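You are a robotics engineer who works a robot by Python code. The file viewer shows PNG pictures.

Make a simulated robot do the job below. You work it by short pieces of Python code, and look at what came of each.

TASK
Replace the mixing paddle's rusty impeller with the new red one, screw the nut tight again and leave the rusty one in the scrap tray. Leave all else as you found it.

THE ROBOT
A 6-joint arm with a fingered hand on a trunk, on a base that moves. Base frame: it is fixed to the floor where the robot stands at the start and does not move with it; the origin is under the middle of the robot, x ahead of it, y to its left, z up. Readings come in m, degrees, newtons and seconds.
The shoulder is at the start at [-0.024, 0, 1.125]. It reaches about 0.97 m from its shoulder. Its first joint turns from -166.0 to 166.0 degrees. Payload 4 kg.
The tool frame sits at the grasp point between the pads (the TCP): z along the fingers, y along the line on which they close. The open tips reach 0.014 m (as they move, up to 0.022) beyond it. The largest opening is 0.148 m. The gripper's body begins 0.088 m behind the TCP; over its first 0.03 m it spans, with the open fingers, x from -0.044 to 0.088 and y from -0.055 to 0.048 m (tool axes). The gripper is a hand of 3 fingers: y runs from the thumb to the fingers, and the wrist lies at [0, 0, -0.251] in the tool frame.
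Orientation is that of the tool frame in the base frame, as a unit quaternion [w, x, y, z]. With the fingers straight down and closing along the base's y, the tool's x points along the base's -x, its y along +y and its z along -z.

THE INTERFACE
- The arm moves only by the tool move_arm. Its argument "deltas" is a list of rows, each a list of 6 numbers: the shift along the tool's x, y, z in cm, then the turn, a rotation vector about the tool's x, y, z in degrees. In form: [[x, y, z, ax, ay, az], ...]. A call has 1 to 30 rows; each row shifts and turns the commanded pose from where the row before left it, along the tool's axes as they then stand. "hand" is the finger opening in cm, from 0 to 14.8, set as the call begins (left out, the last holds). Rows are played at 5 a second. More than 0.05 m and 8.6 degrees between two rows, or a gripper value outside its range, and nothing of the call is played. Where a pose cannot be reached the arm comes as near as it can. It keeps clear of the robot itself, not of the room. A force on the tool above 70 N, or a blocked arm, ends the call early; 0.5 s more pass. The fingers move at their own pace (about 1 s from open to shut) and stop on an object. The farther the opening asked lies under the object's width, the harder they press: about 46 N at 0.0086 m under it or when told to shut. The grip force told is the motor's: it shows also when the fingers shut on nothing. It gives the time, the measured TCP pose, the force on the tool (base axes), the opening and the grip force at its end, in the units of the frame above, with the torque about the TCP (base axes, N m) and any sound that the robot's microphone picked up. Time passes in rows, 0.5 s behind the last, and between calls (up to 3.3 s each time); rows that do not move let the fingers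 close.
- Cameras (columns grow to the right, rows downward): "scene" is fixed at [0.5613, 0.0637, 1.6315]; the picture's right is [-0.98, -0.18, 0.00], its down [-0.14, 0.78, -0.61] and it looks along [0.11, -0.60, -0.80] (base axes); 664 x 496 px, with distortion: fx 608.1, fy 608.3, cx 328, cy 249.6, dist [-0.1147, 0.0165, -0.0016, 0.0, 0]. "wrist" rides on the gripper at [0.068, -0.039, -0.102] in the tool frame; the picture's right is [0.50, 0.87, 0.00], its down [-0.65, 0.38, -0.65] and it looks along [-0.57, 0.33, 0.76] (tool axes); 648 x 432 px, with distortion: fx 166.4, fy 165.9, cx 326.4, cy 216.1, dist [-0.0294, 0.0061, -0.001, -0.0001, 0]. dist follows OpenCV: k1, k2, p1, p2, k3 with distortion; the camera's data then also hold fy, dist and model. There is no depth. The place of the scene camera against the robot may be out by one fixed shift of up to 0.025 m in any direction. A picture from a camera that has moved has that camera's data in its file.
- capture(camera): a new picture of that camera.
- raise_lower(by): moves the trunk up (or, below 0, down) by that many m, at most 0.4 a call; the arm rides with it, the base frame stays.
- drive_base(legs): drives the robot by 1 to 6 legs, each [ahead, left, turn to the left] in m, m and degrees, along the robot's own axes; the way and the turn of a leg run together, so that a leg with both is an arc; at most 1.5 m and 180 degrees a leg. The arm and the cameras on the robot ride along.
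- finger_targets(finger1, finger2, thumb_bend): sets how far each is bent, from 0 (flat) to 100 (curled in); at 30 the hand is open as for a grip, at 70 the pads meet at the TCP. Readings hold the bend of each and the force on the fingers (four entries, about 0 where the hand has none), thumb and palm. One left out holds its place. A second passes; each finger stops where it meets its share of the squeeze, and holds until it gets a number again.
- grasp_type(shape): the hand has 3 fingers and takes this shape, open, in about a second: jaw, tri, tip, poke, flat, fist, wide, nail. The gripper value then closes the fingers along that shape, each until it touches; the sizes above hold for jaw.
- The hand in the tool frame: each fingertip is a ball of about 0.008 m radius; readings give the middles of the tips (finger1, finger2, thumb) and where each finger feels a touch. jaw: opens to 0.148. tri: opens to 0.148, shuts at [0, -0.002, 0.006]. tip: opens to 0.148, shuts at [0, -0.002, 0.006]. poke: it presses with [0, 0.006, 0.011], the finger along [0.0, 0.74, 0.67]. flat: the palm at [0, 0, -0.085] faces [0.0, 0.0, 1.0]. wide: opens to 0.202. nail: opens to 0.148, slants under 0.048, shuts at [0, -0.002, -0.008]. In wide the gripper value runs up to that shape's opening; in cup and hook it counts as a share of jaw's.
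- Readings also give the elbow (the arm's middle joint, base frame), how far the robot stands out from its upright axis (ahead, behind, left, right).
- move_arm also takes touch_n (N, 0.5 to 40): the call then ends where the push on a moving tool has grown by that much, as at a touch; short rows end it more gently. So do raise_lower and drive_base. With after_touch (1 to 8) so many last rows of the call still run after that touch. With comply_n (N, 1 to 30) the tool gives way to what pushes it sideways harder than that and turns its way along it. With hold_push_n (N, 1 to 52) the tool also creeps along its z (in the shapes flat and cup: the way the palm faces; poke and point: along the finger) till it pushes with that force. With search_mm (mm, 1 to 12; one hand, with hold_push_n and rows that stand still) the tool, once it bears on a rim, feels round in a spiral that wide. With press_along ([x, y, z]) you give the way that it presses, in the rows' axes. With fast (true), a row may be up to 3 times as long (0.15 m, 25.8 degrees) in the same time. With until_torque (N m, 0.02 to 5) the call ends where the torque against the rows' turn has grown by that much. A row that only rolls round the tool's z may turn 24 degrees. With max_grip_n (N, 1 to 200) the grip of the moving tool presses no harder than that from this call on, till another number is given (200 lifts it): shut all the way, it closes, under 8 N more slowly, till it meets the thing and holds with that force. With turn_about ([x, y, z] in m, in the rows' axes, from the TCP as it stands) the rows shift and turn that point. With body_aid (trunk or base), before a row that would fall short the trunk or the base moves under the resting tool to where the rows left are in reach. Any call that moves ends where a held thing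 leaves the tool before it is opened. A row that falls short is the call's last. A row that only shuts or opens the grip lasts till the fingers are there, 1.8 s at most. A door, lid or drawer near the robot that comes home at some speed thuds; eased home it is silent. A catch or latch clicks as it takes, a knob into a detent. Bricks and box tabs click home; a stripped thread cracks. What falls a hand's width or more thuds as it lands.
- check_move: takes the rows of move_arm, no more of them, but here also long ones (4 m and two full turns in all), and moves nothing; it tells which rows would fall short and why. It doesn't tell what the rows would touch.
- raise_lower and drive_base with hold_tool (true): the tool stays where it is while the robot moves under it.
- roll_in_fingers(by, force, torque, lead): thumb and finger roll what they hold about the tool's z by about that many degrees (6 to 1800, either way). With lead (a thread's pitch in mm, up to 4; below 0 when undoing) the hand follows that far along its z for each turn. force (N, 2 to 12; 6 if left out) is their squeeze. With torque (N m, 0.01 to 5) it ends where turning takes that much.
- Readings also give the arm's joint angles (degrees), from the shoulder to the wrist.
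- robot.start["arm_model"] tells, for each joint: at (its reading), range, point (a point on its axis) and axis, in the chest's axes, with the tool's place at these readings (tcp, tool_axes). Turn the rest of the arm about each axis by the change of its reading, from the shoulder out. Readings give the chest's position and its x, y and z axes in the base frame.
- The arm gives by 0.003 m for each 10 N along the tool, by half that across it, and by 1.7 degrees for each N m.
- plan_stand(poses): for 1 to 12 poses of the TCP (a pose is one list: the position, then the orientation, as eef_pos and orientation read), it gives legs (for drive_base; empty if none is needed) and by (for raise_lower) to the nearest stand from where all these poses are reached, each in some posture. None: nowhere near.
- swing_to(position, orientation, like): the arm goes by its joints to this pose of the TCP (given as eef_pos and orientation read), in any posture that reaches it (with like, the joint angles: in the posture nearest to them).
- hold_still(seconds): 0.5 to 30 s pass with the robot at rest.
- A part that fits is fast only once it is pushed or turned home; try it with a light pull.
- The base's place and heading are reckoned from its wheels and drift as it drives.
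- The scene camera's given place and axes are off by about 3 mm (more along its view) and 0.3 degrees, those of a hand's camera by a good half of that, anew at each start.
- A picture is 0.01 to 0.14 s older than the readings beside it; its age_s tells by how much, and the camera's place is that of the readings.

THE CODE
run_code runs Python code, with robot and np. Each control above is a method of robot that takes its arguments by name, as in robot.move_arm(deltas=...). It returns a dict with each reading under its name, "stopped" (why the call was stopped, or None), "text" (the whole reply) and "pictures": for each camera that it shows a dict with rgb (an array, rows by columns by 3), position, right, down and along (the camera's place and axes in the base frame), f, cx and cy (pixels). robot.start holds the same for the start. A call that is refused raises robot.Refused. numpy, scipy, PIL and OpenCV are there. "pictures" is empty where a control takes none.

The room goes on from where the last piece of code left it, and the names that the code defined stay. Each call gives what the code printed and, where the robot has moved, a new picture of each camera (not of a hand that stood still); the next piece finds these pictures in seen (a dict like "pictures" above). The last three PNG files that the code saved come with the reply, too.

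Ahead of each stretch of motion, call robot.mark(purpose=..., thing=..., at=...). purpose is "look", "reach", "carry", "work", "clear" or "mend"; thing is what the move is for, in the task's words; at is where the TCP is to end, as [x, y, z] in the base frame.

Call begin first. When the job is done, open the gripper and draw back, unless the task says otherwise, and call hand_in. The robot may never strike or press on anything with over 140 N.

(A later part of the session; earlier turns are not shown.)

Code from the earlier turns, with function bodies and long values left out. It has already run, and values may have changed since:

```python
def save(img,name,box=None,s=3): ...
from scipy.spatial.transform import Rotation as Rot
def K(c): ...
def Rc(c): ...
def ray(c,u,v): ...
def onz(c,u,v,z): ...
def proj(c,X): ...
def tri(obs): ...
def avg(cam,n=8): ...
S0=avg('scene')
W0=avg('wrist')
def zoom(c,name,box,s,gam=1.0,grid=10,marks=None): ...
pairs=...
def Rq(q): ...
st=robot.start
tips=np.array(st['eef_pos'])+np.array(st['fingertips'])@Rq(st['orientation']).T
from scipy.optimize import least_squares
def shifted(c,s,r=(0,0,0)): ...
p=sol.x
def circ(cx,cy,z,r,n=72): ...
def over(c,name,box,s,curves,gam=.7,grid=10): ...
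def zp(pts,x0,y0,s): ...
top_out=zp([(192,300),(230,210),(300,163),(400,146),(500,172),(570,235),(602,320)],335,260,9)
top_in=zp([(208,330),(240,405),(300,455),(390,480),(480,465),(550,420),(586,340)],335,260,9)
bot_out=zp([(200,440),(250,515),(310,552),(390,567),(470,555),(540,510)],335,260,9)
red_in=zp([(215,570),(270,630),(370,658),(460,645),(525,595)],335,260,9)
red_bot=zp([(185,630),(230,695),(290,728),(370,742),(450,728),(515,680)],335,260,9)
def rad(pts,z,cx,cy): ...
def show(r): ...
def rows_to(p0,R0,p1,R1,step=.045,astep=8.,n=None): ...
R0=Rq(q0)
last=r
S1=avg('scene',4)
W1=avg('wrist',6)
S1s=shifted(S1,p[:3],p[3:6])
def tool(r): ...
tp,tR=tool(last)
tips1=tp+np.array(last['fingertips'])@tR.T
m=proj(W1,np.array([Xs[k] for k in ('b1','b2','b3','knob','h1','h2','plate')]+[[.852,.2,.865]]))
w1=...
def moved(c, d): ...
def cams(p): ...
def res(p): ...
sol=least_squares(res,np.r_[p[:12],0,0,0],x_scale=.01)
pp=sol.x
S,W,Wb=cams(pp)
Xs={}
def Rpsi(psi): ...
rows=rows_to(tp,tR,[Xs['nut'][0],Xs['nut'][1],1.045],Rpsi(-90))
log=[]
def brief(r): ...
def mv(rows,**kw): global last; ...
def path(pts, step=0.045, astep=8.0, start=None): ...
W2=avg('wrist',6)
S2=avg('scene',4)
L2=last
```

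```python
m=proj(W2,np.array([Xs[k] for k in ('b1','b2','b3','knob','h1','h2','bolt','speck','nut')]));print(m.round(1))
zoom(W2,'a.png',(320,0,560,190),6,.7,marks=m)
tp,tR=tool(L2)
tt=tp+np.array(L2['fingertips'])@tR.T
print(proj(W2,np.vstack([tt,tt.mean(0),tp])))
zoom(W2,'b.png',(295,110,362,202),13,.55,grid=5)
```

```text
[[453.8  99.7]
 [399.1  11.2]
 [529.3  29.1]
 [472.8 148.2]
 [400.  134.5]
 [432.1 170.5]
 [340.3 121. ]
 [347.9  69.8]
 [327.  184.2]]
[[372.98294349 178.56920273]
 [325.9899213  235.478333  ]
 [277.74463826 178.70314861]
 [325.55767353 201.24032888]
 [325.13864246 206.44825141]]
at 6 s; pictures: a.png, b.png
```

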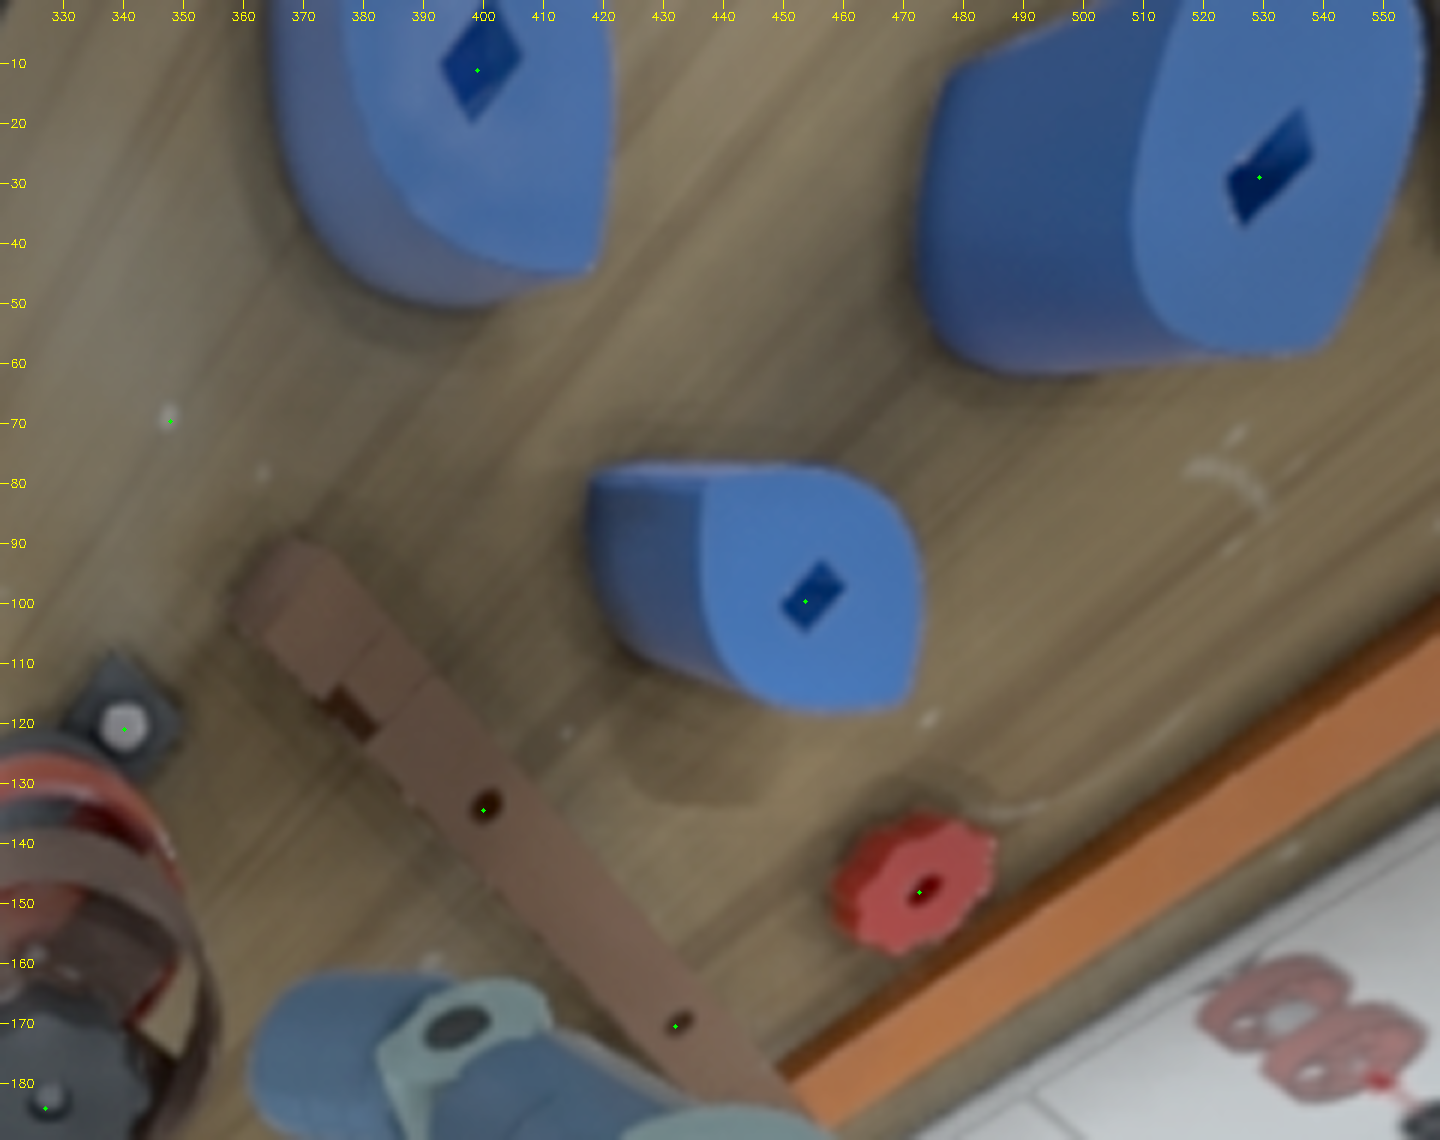

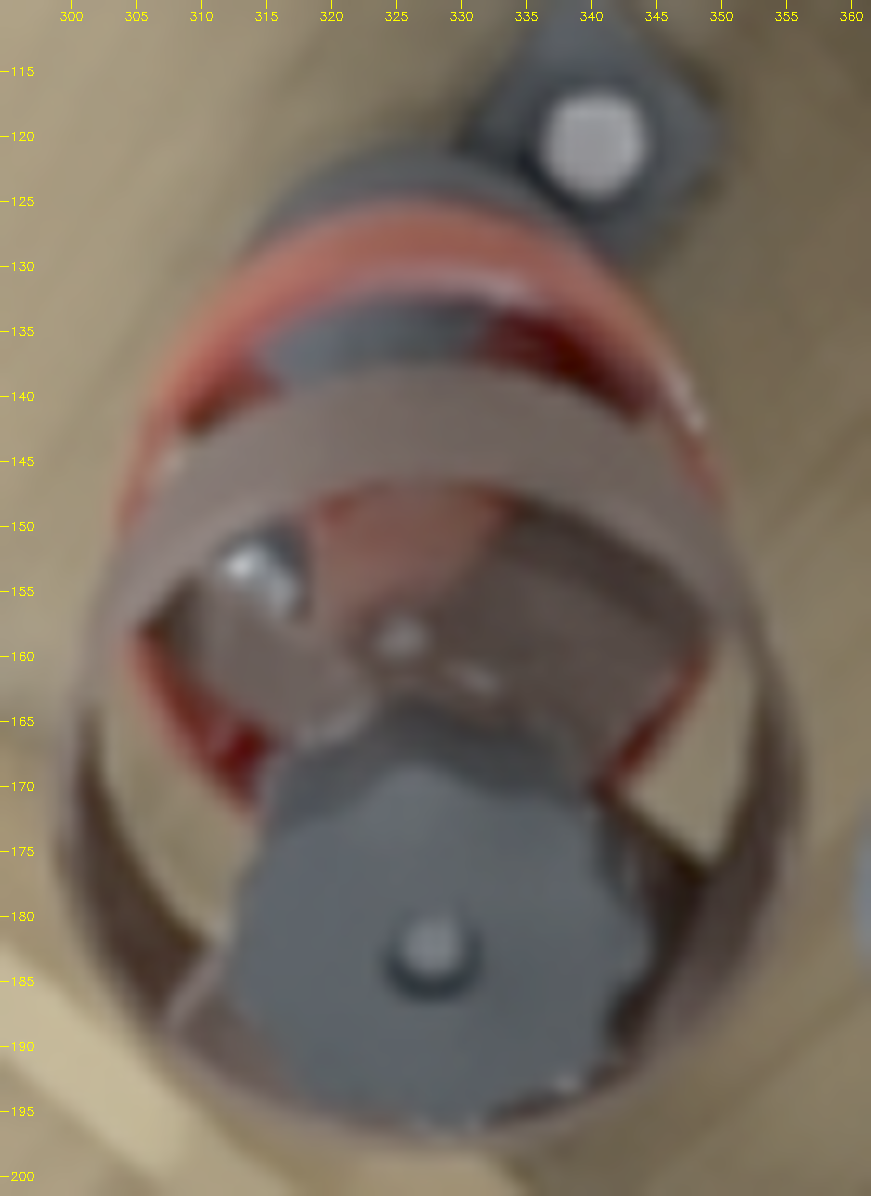

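```python
w2={'b1':(455,98.8),'b2':(399.7,9),'b3':(531.2,27.2),'knob':(473.6,147.7),'h1':(400.5,133.7),'h2':(432.7,169.9),'bolt':(340.2,120.5),'speck':(347.6,69),'nut':(327.8,183.2)}
def mount(c,tR,m):   # m: shift and turn of the camera, tool axes
    return shifted(c,tR@m[:3],tR@m[3:6])
VW={'W0':(W0,Rq(st['orientation']),{k:v[1] for k,v in pairs.items()}),
    'W1':(W1,R0,w1),'W2':(W2,tool(L2)[1],w2)}
sobs={k:v[0] for k,v in pairs.items()}
# ring edges: name -> (view, pts, zname, rname)
E=[('S',top_out,'zt','ro'),('S',top_in,'zt','ri'),('S',bot_out,'zb','ro'),('S',red_in,'zt2','ri'),('S',red_bot,'zb2','ro'),
   ('W2',zp([(55,830),(80,950),(170,1070),(290,1135),(440,1158),(600,1110),(730,1000),(805,800)],295,110,13),'zt','ro'),
   ('W2',zp([(135,628),(200,560),(300,505),(410,480),(520,495),(620,540),(700,605)],295,110,13),'zt','ri'),
   ('W2',zp([(190,437),(280,385),(420,360),(550,378),(640,420)],295,110,13),'zb','ro'),
   ('W2',zp([(150,420),(210,300),(300,228),(420,197),(540,228),(630,305)],295,110,13),'zb2','ro'),
   ('W2',zp([(260,345),(340,305),(430,293),(520,310),(600,345)],295,110,13),'zt2','ri')]
names=list(Xs.keys())
def unpack(x):
    d=dict(s=x[0:6],m=x[6:12],o=x[12:15],ax=x[15:17],zt=x[17],zb=x[18],zt2=x[19],zb2=x[20],ro=x[21],ri=x[22])
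    d['X']={k:x[23+3*i:26+3*i] for i,k in enumerate(names)}
    C={'S':moved(shifted(S0,d['s'][:3],d['s'][3:]),d['o'])}
    for k,(c,tR,ob) in VW.items():
        C[k]=mount(c,tR,d['m'])
        if k=='W0': C[k]=moved(C[k],d['o'])
    d['C']=C; return d
def resB(x):
    d=unpack(x);C=d['C'];out=[]
    for v,ob,sg in [('S',sobs,.6)]+[(k,VW[k][2],.4) for k in VW]:
        ks=list(ob); P_=proj(C[v],np.array([d['X'][k] for k in ks]))
        for k,q in zip(ks,P_):
            w=.25 if (k in('corner','plate') or (k=='nut' and v=='W0')) else 1
            out+=list(w*(q-ob[k])/sg)
    for v,pts,zn,rn in E:
        out+=[(np.hypot(*(onz(C[v],u,w,d[zn])[:2]-d['ax']))-d[rn])/.0007 for u,w in pts]
    out+=list((d['X']['nut'][:2]-d['ax'])/.0003)
    out+=list(((proj(shifted(S0,d['s'][:3],d['s'][3:]),tips[:2])-np.array([[628,454],[455,430]]))/2.5).ravel())
    out+=list(((proj(C['S'],tips1[:2])-np.array([[272,306],[127,283]]))/2.5).ravel())
    tp,tR=tool(L2);tt=tp+np.array(L2['fingertips'])@tR.T;q=proj(C['W2'],tt)
    out+=[((q[0,0]+q[2,0])/2-323.8)/.6,(q[1,0]-324.5)/.6]
    out+=list(d['s'][:3]/.015)+list(d['s'][3:]/.004)+list(d['m'][:3]/.0015)+list(d['m'][3:]/.003)+list(d['o']/.01)
    return np.array(out)
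x0=np.r_[pp[:6],np.zeros(6),pp[12:15],.5595,-.377,.98,.96,.93,.91,.029,.027,np.concatenate([Xs[k] for k in names])]
sol=least_squares(resB,x0,x_scale=.005);xB=sol.x;D=unpack(xB);print(sol.cost,len(sol.fun))
cov=np.linalg.inv(sol.jac.T@sol.jac);print('sd',np.sqrt(np.diag(cov))[:23].round(4))
for k,v in D.items():
    if k not in('C','X'):print(k,np.round(v,4))
for k,v in D['X'].items():print(k,v.round(4))
ax=D['ax'];zn=D['X']['nut'][2]
cur=[circ(*ax,zn,.0155),circ(*ax,zn-.012,.0155),circ(*ax,D['zt'],D['ro']),circ(*ax,zn,.004)]
over(D['C']['W2'],'a.png',(295,130,362,202),14,cur,.55,5)
over(D['C']['S'],'b.png',(350,270,410,330),14,cur,.55,5)
```

```text
14.033181676240684 165
sd [0.0023 0.0023 0.0029 0.0029 0.0028 0.0031 0.0006 0.0005 0.0013 0.002
 0.0019 0.0023 0.0015 0.0009 0.0032 0.0004 0.0008 0.0017 0.0019 0.002
 0.0021 0.0003 0.0003]
s [-0.0076 -0.0144 -0.0024 -0.0008  0.0007 -0.0033]
m [-0.0004  0.0016  0.0005 -0.0015  0.0014 -0.0005]
o [-0.0021  0.0013 -0.0001]
ax [ 0.5606 -0.3748]
zt 0.983
zb 0.9621
zt2 0.9327
zb2 0.9109
ro 0.029
ri 0.0269
b1 [ 0.6594 -0.253   0.9087]
b2 [ 0.556  -0.2371  0.9083]
b3 [ 0.6701 -0.1839  0.9087]
knob [ 0.7634 -0.2687  0.8764]
bolt [ 0.5653 -0.343   0.8654]
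h1 [ 0.6332 -0.3118  0.9085]
h2 [ 0.7121 -0.3238  0.9085]
speck [ 0.543  -0.2902  0.8588]
nut [ 0.5606 -0.3748  1.0008]
corner [ 0.4449 -0.541   0.8583]
plate [ 0.7521 -0.1423  0.8704]
at 6 s; pictures: a.png, b.png
```

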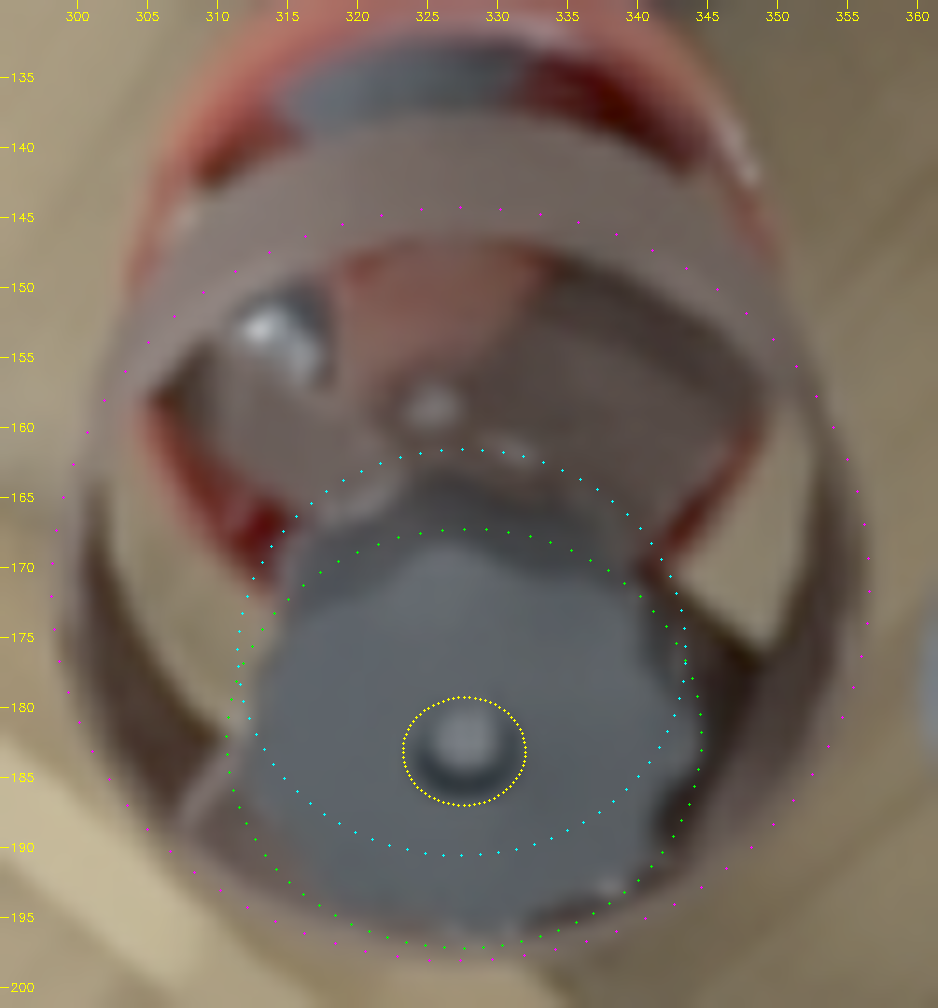

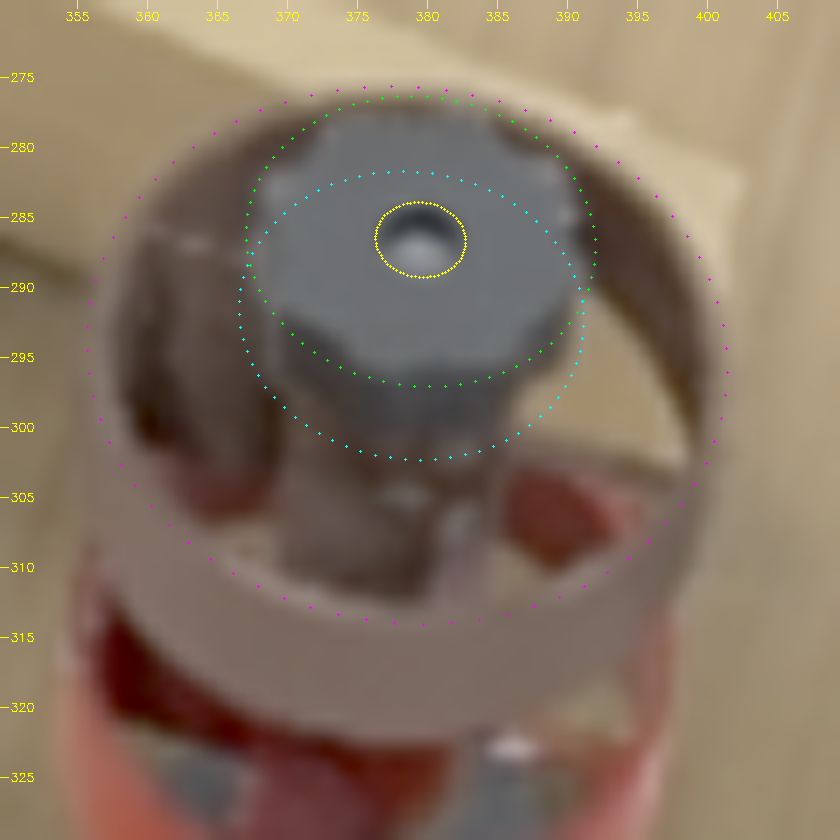

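```python
AX=np.array([.5606,-.3748])
robot.mark(purpose='reach',thing='nut of the mixing paddle',at=[0.5606,-0.3748,1.001])
mv(path([([*AX,1.018],Rpsi(-90),.02),([*AX,1.001],Rpsi(-90),.006)]),hand=4.4,touch_n=5)
W3=avg('wrist',6);L3=last
C3=mount(W3,tool(L3)[1],D['m'])
cur=[circ(*AX,zn,.0148),circ(*AX,zn-.012,.0148),circ(*AX,D['zt'],D['ro']),circ(*AX,zn,.0035)]
over(C3,'a.png',(270,145,380,255),9,cur,.55,10)
zoom(avg('scene',4),'b.png',(340,250,430,340),10,.7)
```

```text
t 8.1 pos [0.5614, -0.3746, 1.0008] psi/tilt [-89.68   0.32  -0.16] F [-0.3, 0.3, 0.3] M [0.01, 0.02, 0.0] w 0.0445 g 0.0 ff [0.1, 0.0, 0.0, 0.0, 0.1, 0.0] 
  tips [[0.0267, 0.0159, 0.0062], [-0.0268, 0.0146, 0.0065], [-0.0006, -0.0298, 0.0059]] j [48.2, 9.2, 0.0, 122.7, 7.8, 43.3, -54.2] stopped None
  > joints allow a turn about the tool's z of: [220.0, -110.0]
at 8 s; pictures: scene, wrist, a.png, b.png
```

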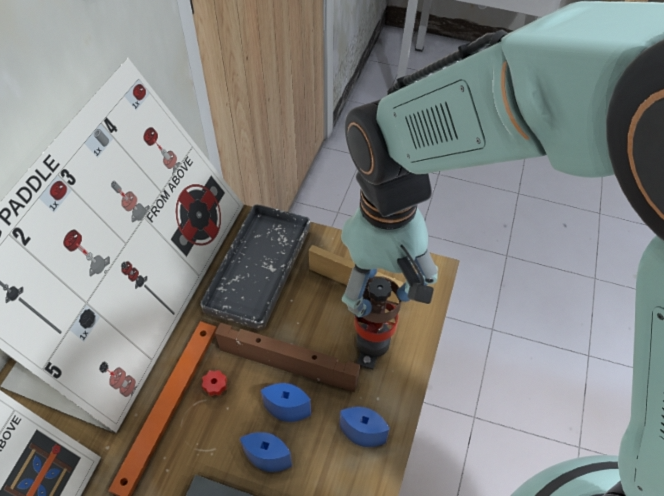

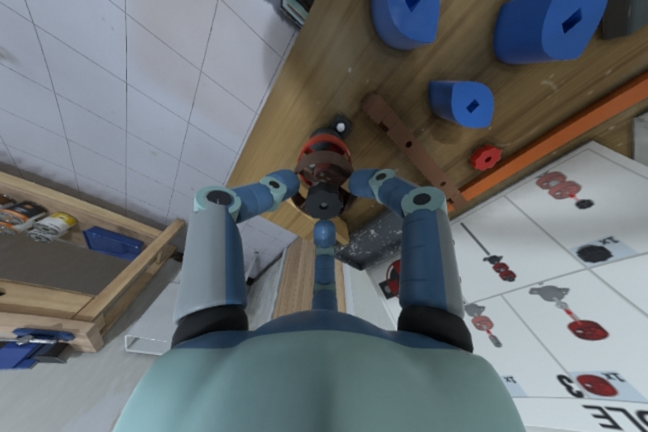

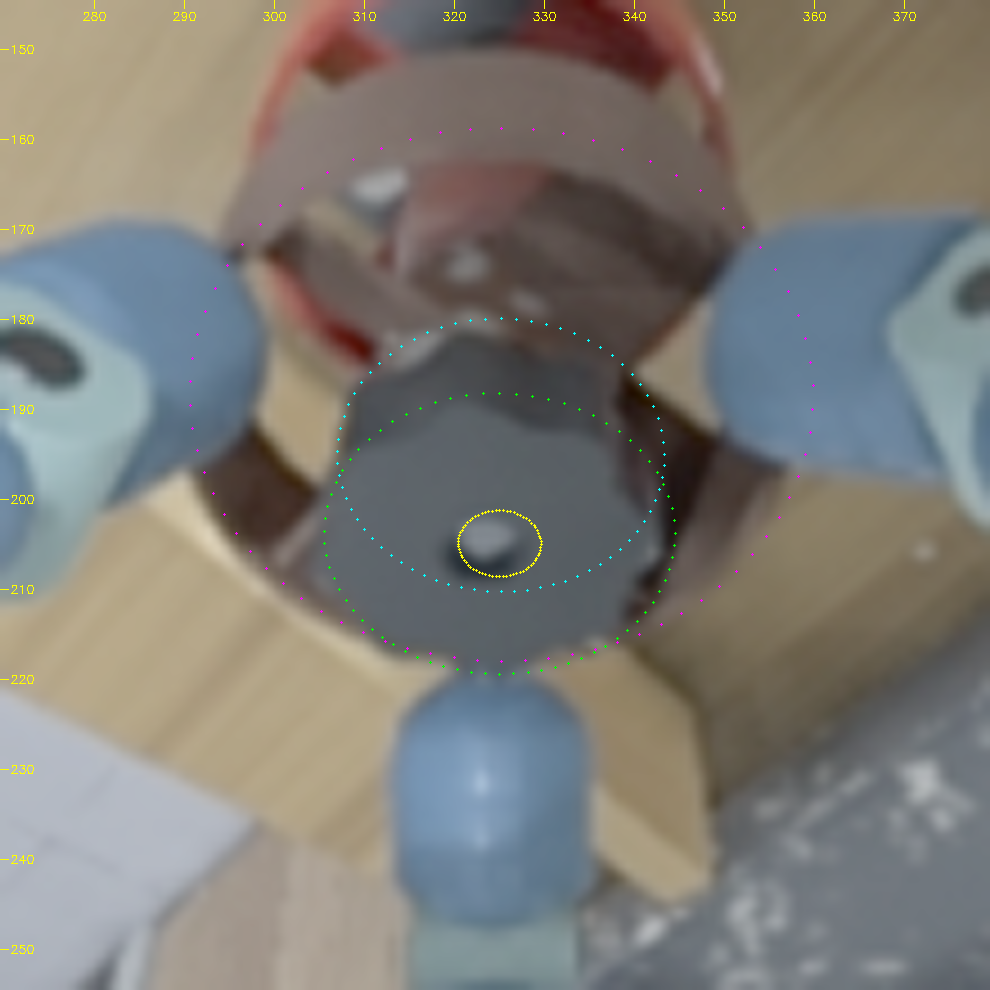

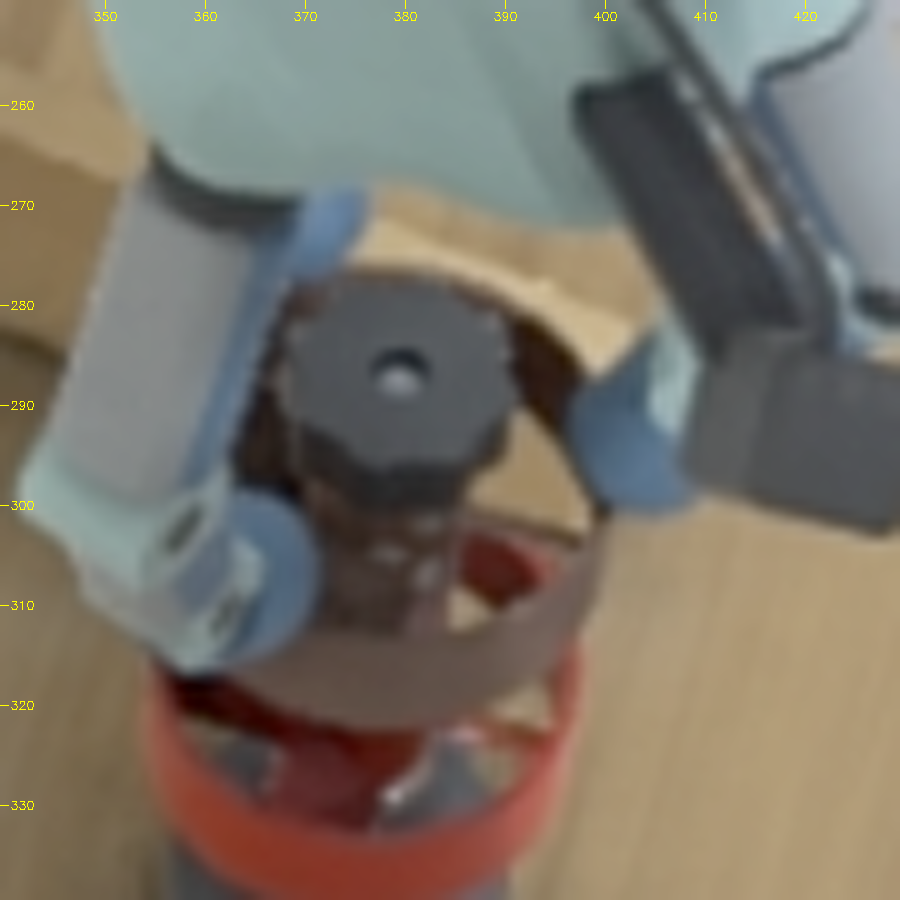

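```python
r=robot.capture(camera='wrist'); print(r['text']); print(r.keys())
def cam2tool(c):
    # tool pose from the wrist camera's data
    Rt0=Rq(st['orientation']); Rct=Rt0.T@Rc(W0); pct=Rt0.T@(W0['position']-np.array(st['eef_pos']))
    R=Rc(c)@Rct.T; return np.array(c['position'])-R@pct,R
for c,L in((W2,L2),(W3,L3)):
    a,b=cam2tool(c); print(a.round(4),Rot.from_matrix(b@R0.T).as_euler('zyx',degrees=True).round(2),L['eef_pos'],L['orientation'])
```

```text
taken
dict_keys(['stopped', 'text', 'taken', 'pictures'])
[ 0.5591 -0.3763  1.0353] [-9.02e+01 -3.80e-01 -7.00e-02] [0.5574, -0.3768, 1.0345] [0.002, 0.709, 0.705, 0.002]
[ 0.5615 -0.3753  1.0019] [-89.67   0.28  -0.21] [0.5614, -0.3746, 1.0008] [-0.001, 0.705, 0.709, -0.003]
at 8 s; pictures: none, as the robot has not moved
```

```python
RCT=np.array([[0.50,0.87,0.00],[-0.65,0.38,-0.65],[-0.57,0.33,0.76]]).T
Rt0=Rq(st['orientation']); Rct=Rt0.T@Rc(W0); pct=Rt0.T@(W0['position']-np.array(st['eef_pos'])); print(Rct.T.round(4),pct)
# nominal mount: symmetric between thumb and finger1
a=np.radians(-30); radial=np.array([np.cos(a),np.sin(a),0]); right=np.array([-np.sin(a),np.cos(a),0]); el=np.arccos(.7567)
along=-radial*np.sin(el)+np.array([0,0,1])*np.cos(el); Rct=np.c_[right,np.cross(along,right),along]; print(Rct.T.round(4))
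pct=np.array([.068,-.039,-.102])
def camat(c,p,R,m=np.zeros(6)):
    c=dict(c); c['position']=np.array(p)+R@(pct+m[:3]); M=R@Rot.from_rotvec(m[3:6]).as_matrix()@Rct; c['right'],c['down'],c['along']=M.T; return c
def blob(c,uv,rad,dark=True):
    g=c['rgb'].astype(float); g=g.sum(2)/3
    u,v=uv
    for it in range(4):
        x0,y0=int(round(u)),int(round(v)); R_=int(rad+2)
        if x0-R_<0 or y0-R_<0 or x0+R_>=g.shape[1] or y0+R_>=g.shape[0]: return None
        w=g[y0-R_:y0+R_+1,x0-R_:x0+R_+1]; yy,xx=np.mgrid[y0-R_:y0+R_+1,x0-R_:x0+R_+1]
        d=np.hypot(xx-u,yy-v); bg=np.median(w[(d>rad)&(d<rad+1.5)]); s=(bg-w) if dark else (w-bg)
        mx=s[d<=rad].max(); ww=np.clip((s/mx-.2)/.3,0,1)*(d<=rad)
        u,v=(ww*xx).sum()/ww.sum(),(ww*yy).sum()/ww.sum()
    return np.array([u,v])
LM={'b1':(.008,1),'b2':(.008,1),'b3':(.008,1),'knob':(.006,1),'h1':(.0055,1),'h2':(.0055,1),'bolt':(.0085,0),'speck':(.006,0)}
def marks(c,ks=LM,X=None):
    X=X or D['X']; o={}
    for k in ks:
        r_,dk=LM[k]; q=proj(c,circ(*X[k][:2],X[k][2],r_,12)); q0_=proj(c,X[k])[0]
        b=blob(c,q0_,np.linalg.norm(q-q0_,axis=1).max(),dk)
        if b is not None: o[k]=b
    return o
def apply(p,R,rows):
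    p=np.array(p,float)
    for r_ in rows:
        p=p+R@np.array(r_[:3])/100; R=R@Rot.from_rotvec(np.radians(r_[3:])).as_matrix()
    return p,R
def resect(c,p,R,ob,m,X=None):
    X=X or D['X']
    def f(x):
        C=camat(c,p+x[:3],Rot.from_rotvec(x[3:]).as_matrix()@R,m); return np.r_[((proj(C,np.array([X[k] for k in ob]))-np.array(list(ob.values())))/.3).ravel(),x[:3]/.003,x[3:]/.01]
    s=least_squares(f,np.zeros(6),x_scale=.001); return p+s.x[:3],Rot.from_rotvec(s.x[3:]).as_matrix()@R,s.cost
def eul(R): return Rot.from_matrix(R@R0.T).as_euler('zyx',degrees=True).round(2)
for c,L,nut in((W2,L2,(327.8,183.2)),(W3,L3,(323.3,205.2))):
    ob=marks(camat(c,*tool(L),D['m'])); ob['nut']=np.array(nut); print({k:v.round(1) for k,v in ob.items()})
    a,b,e=resect(c,*tool(L),ob,D['m']); print(a.round(4),eul(b),e)
```

```text
[[ 4.993e-01  8.664e-01 -6.000e-04]
 [-6.560e-01  3.776e-01 -6.535e-01]
 [-5.660e-01  3.267e-01  7.569e-01]] [ 0.0675 -0.0399 -0.101 ]
[[ 0.5     0.866   0.    ]
 [-0.6553  0.3783 -0.6538]
 [-0.5662  0.3269  0.7567]]
{'b1': array([455. ,  98.9]), 'b3': array([531. ,  27.8]), 'knob': array([473.7, 148. ]), 'h1': array([400.6, 133.9]), 'h2': array([432.8, 170.1]), 'bolt': array([340.3, 120.4]), 'speck': array([347.2,  68.8]), 'nut': array([327.8, 183.2])}
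[ 0.5583 -0.3771  1.0338] [-9.016e+01 -4.000e-01  8.000e-02] 3.099886765181255
{'b1': array([472.3, 105.8]), 'knob': array([487.7, 159.1]), 'h1': array([408.3, 144. ]), 'h2': array([442.4, 183.5]), 'bolt': array([340.4, 126.6]), 'speck': array([348.9,  69.2]), 'nut': array([323.3, 205.2])}
[ 0.5618 -0.375   1.0004] [-89.52   0.25  -0.  ] 3.695547942990019
at 8 s; pictures: none, as the robot has not moved
```

```python
CP=np.array([.5618,-.375,1.0005]); CR=Rot.from_euler('zyx',[-89.6,.2,-.05],degrees=True).as_matrix()@R0   # tracked commanded pose
def go(pts,step=.045,astep=8.,extra=0,**kw):
    global CP,CR
    rows=path(pts,step,astep,start=(CP,CR))+[[0]*6]*extra
    return gorows(rows,**kw)
def gorows(rows,**kw):
    global CP,CR
    r=mv(rows,**kw)
    if r['stopped']: CP,CR=tool(r); print('  (resync)')
    else: CP,CR=apply(CP,CR,rows)
    print('  cmd',CP.round(4),eul(CR)); return r
def wv(n=5): return camat(avg('wrist',n),CP,CR,D['m'])
robot.mark(purpose='reach',thing='nut of the mixing paddle',at=[0.5606,-0.3748,1.0005])
go([([*AX,1.0005],Rpsi(-89.6))],hand=0,max_grip_n=30,extra=4)
C4=wv()
over(C4,'a.png',(270,145,380,255),9,[circ(*AX,zn,.0148),circ(*AX,zn,.0035)],.55,10)
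```

```text
t 9.6 pos [0.5613, -0.3733, 0.9992] psi/tilt [-89.68   0.32  -0.16] F [-0.2, -1.2, -0.3] M [-0.03, 0.03, 0.05] w 0.0242 g 20.9 ff [19.6, 17.8, 0.1, 0.1, 19.5, 0.0] 
  tips [[0.0163, 0.0101, 0.0056], [-0.0165, 0.0093, 0.0049], [-0.0002, -0.0194, 0.0053]] j [48.3, 9.1, 0.0, 123.0, 7.8, 43.1, -54.3] stopped None
  > mean force: [-0.1, -0.27, 0.23]
  > touch: [[0.012, 0.0074, 0.005], [-0.0113, 0.0081, 0.0058], [0.0015, -0.014, 0.0047]]
  > joints allow a turn about the tool's z of: [220.0, -110.0]
  cmd [ 0.5606 -0.3748  1.0005] [-89.6   0.   -0. ]
at 10 s; pictures: scene, wrist, a.png
```

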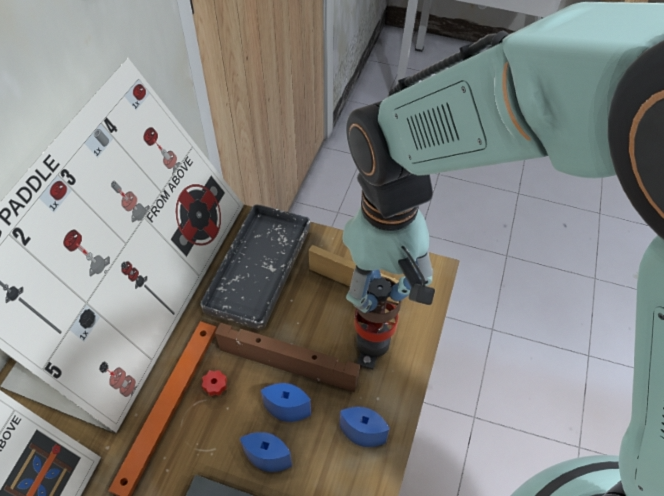

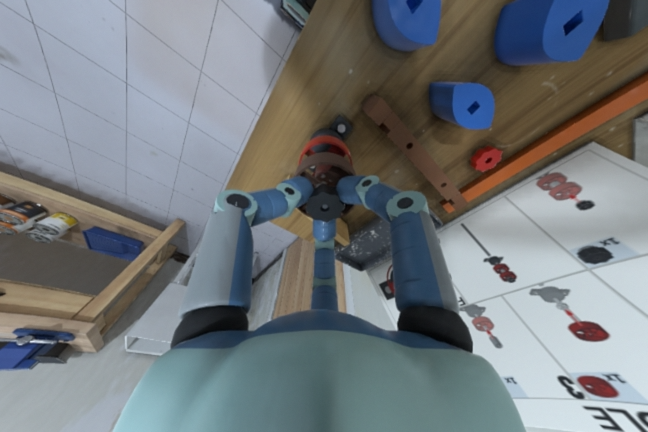

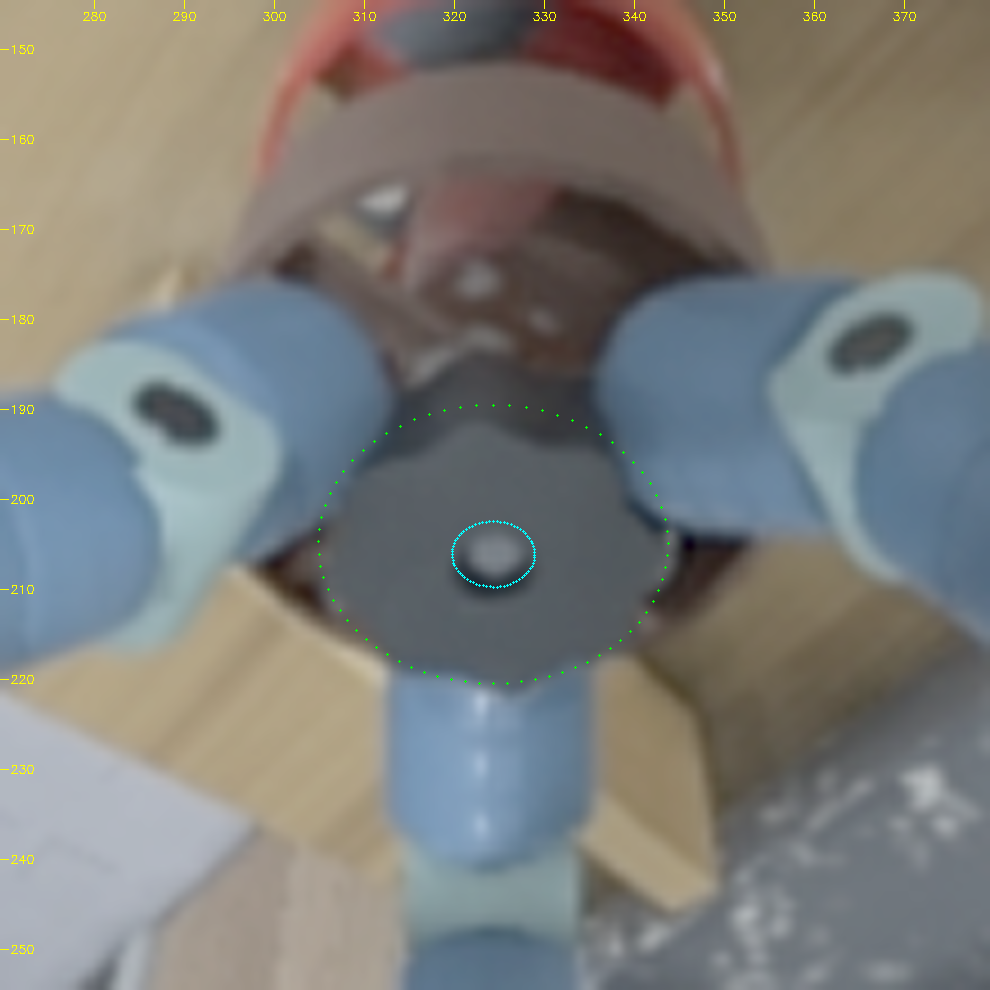

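```python
robot.mark(purpose='work',thing='nut of the mixing paddle',at=[0.5606,-0.3748,1.001])
gorows([[0,0,-.004,0,0,-8],[0,0,-.005,0,0,-12]]+[[0,0,-.009,0,0,-20]]*4+[[0]*6]*2,until_torque=1.5)
C5=wv()
over(C5,'a.png',(270,145,380,255),9,[circ(*AX,zn,.0148),circ(*AX,zn,.0035)],.55,10)
zoom(avg('scene',4),'b.png',(340,250,430,350),10,.7)
```

```text
t 11.9 pos [0.5618, -0.3748, 1.0018] psi/tilt [10.1   0.24  0.09] F [1.3, 1.2, -0.4] M [-0.02, 0.0, -0.07] w 0.0241 g 21.2 ff [21.5, 19.1, 0.0, 0.0, 19.0, 0.0] 
  tips [[0.0182, 0.0101, 0.0062], [-0.0168, 0.0101, 0.0052], [-0.0003, -0.0179, 0.0048]] j [48.4, 9.3, 0.0, 122.7, 8.1, 43.4, -154.4] stopped None
  > mean force: [1.17, -0.77, 0.27]
  > touch: [[0.0129, 0.007, 0.005], [-0.0114, 0.0095, 0.0047], [0.0014, -0.0144, 0.0051]]
  > joints allow a turn about the tool's z of: [320.0, -10.0]
  cmd [ 0.5606 -0.3748  1.0009] [10.4  0.  -0. ]
at 12 s; pictures: scene, wrist, a.png, b.png
```

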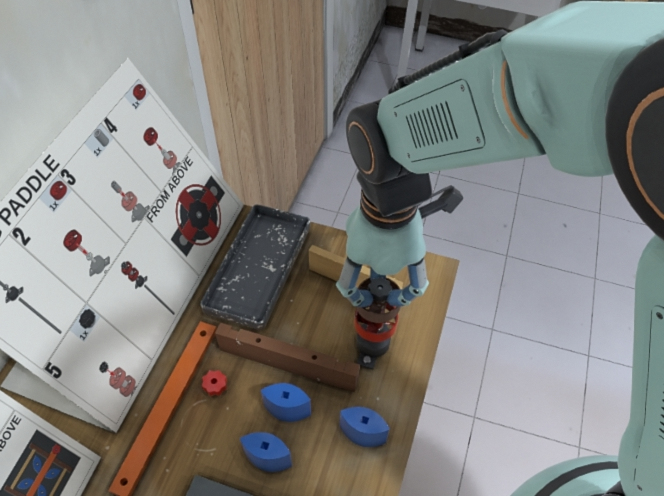

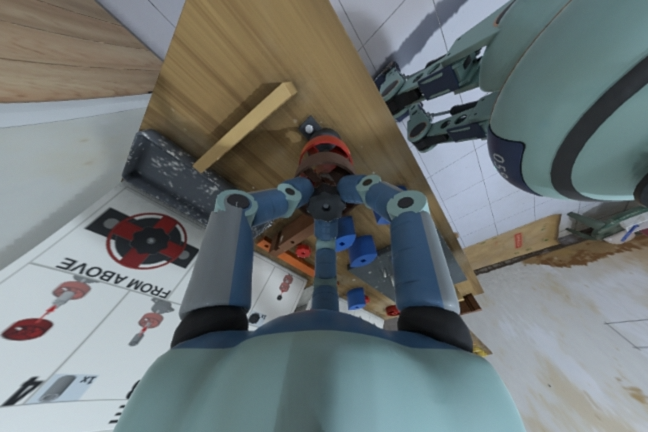

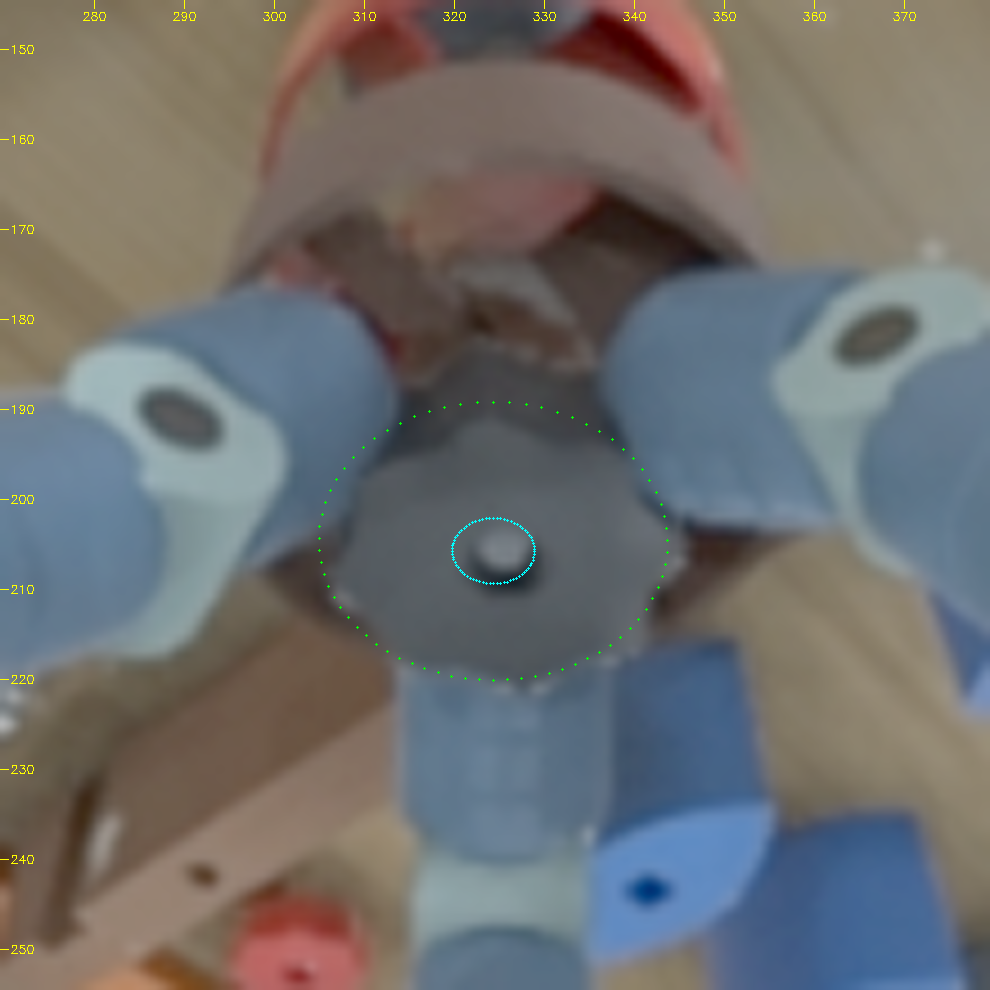

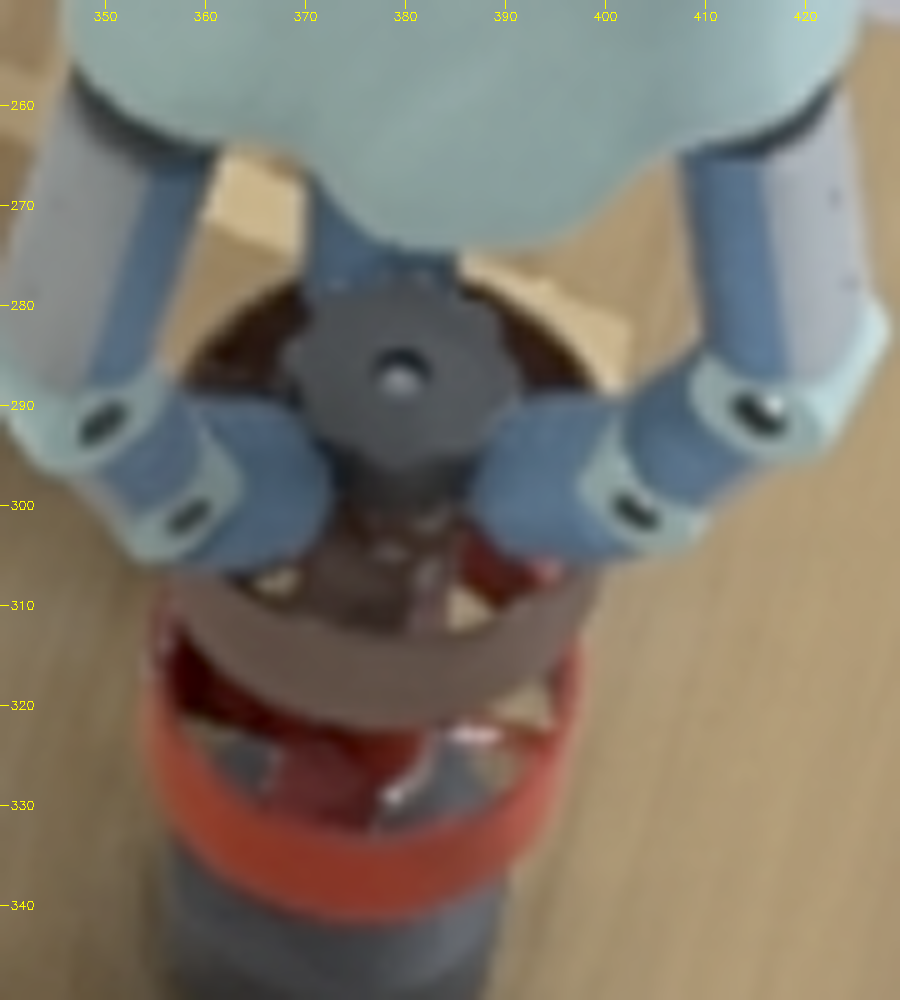

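```python
turned=100
def rewind(deg,hand=3.9,dz=0):
    n=int(np.ceil(abs(deg)/23.9)); return gorows([[0]*6]+[[0,0,dz*100/n,0,0,deg/n]]*n,hand=hand)
def grip(f=30): return gorows([[0]*6]*3,hand=0,max_grip_n=f)
def turn(deg,rise,**kw):
    n=int(np.ceil(abs(deg)/23.9)); return gorows([[0,0,-rise*100/n,0,0,deg/n]]*n+[[0]*6]*2,**kw)
rewind(315)
grip()
C6=wv()
turn(-315,.0018,until_torque=1.0); turned+=315
C7=wv()
over(C6,'a.png',(285,160,365,240),10,[circ(*AX,zn+.0004,.0148),circ(*AX,zn+.0004,.0035)],.55,10)
over(C7,'c.png',(285,160,365,240),10,[circ(*AX,zn+.0022,.0148),circ(*AX,zn+.0022,.0035)],.55,10)
zoom(avg('scene',4),'b.png',(340,250,430,350),10,.7)
```

```text
t 16.0 pos [0.5611, -0.3744, 1.0026] psi/tilt [ 5.528e+01 -1.000e-01  5.000e-02] F [0.2, 0.3, 0.0] M [0.01, -0.02, 0.04] w 0.0394 g 0.1 ff [0.0, 0.0, 0.0, 0.1, 0.1, 0.0] 
  tips [[0.0245, 0.0132, 0.0058], [-0.0236, 0.0142, 0.0064], [0.0003, -0.0284, 0.006]] j [48.6, 9.0, 0.0, 122.8, 8.4, 43.4, 160.1] stopped None
  > joints allow a turn about the tool's z of: [10.0, -330.0]
  cmd [ 0.5606 -0.3748  1.0009] [55.4  0.  -0. ]
t 18.2 pos [0.5613, -0.3735, 1.0013] psi/tilt [ 5.554e+01 -1.000e-01  5.000e-02] F [2.4, 1.2, -0.5] M [-0.02, 0.03, 0.0] w 0.0251 g 27.3 ff [19.4, 17.5, 0.0, 0.1, 19.8, 0.0] 
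  tips [[0.0165, 0.0103, 0.0064], [-0.0173, 0.0103, 0.0046], [0.0001, -0.0173, 0.0051]] j [48.6, 9.1, 0.0, 122.9, 8.4, 43.2, 159.9] stopped None
  > mean force: [0.49, 0.2, 0.16]
  > touch: [[0.0114, 0.0066, 0.0059], [-0.0129, 0.0077, 0.0053], [0.0004, -0.0132, 0.0045]]
  > joints allow a turn about the tool's z of: [10.0, -330.0]
  cmd [ 0.5606 -0.3748  1.0009] [55.4  0.  -0. ]
t 21.5 pos [0.5608, -0.3747, 1.0016] psi/tilt [10.55  0.26  0.32] F [4.1, -0.6, -3.5] M [0.01, 0.03, -0.03] w 0.0244 g 30.0 ff [30.2, 25.8, 0.0, 0.0, 27.3, 0.0] 
  tips [[0.0171, 0.009, 0.0059], [-0.0174, 0.0101, 0.0047], [0.0001, -0.0173, 0.0051]] j [48.5, 9.1, 0.0, 122.6, 8.1, 43.9, -155.0] stopped None
  > mean force: [3.92, -0.74, -2.6]
  > touch: [[0.0132, 0.0073, 0.0058], [-0.012, 0.0095, 0.0047], [0.0008, -0.0133, 0.005]]
  > joints allow a turn about the tool's z of: [320.0, -10.0]
  cmd [ 0.5606 -0.3748  1.0028] [10.4  0.  -0. ]
at 22 s; pictures: scene, wrist, a.png, c.png, b.png
```

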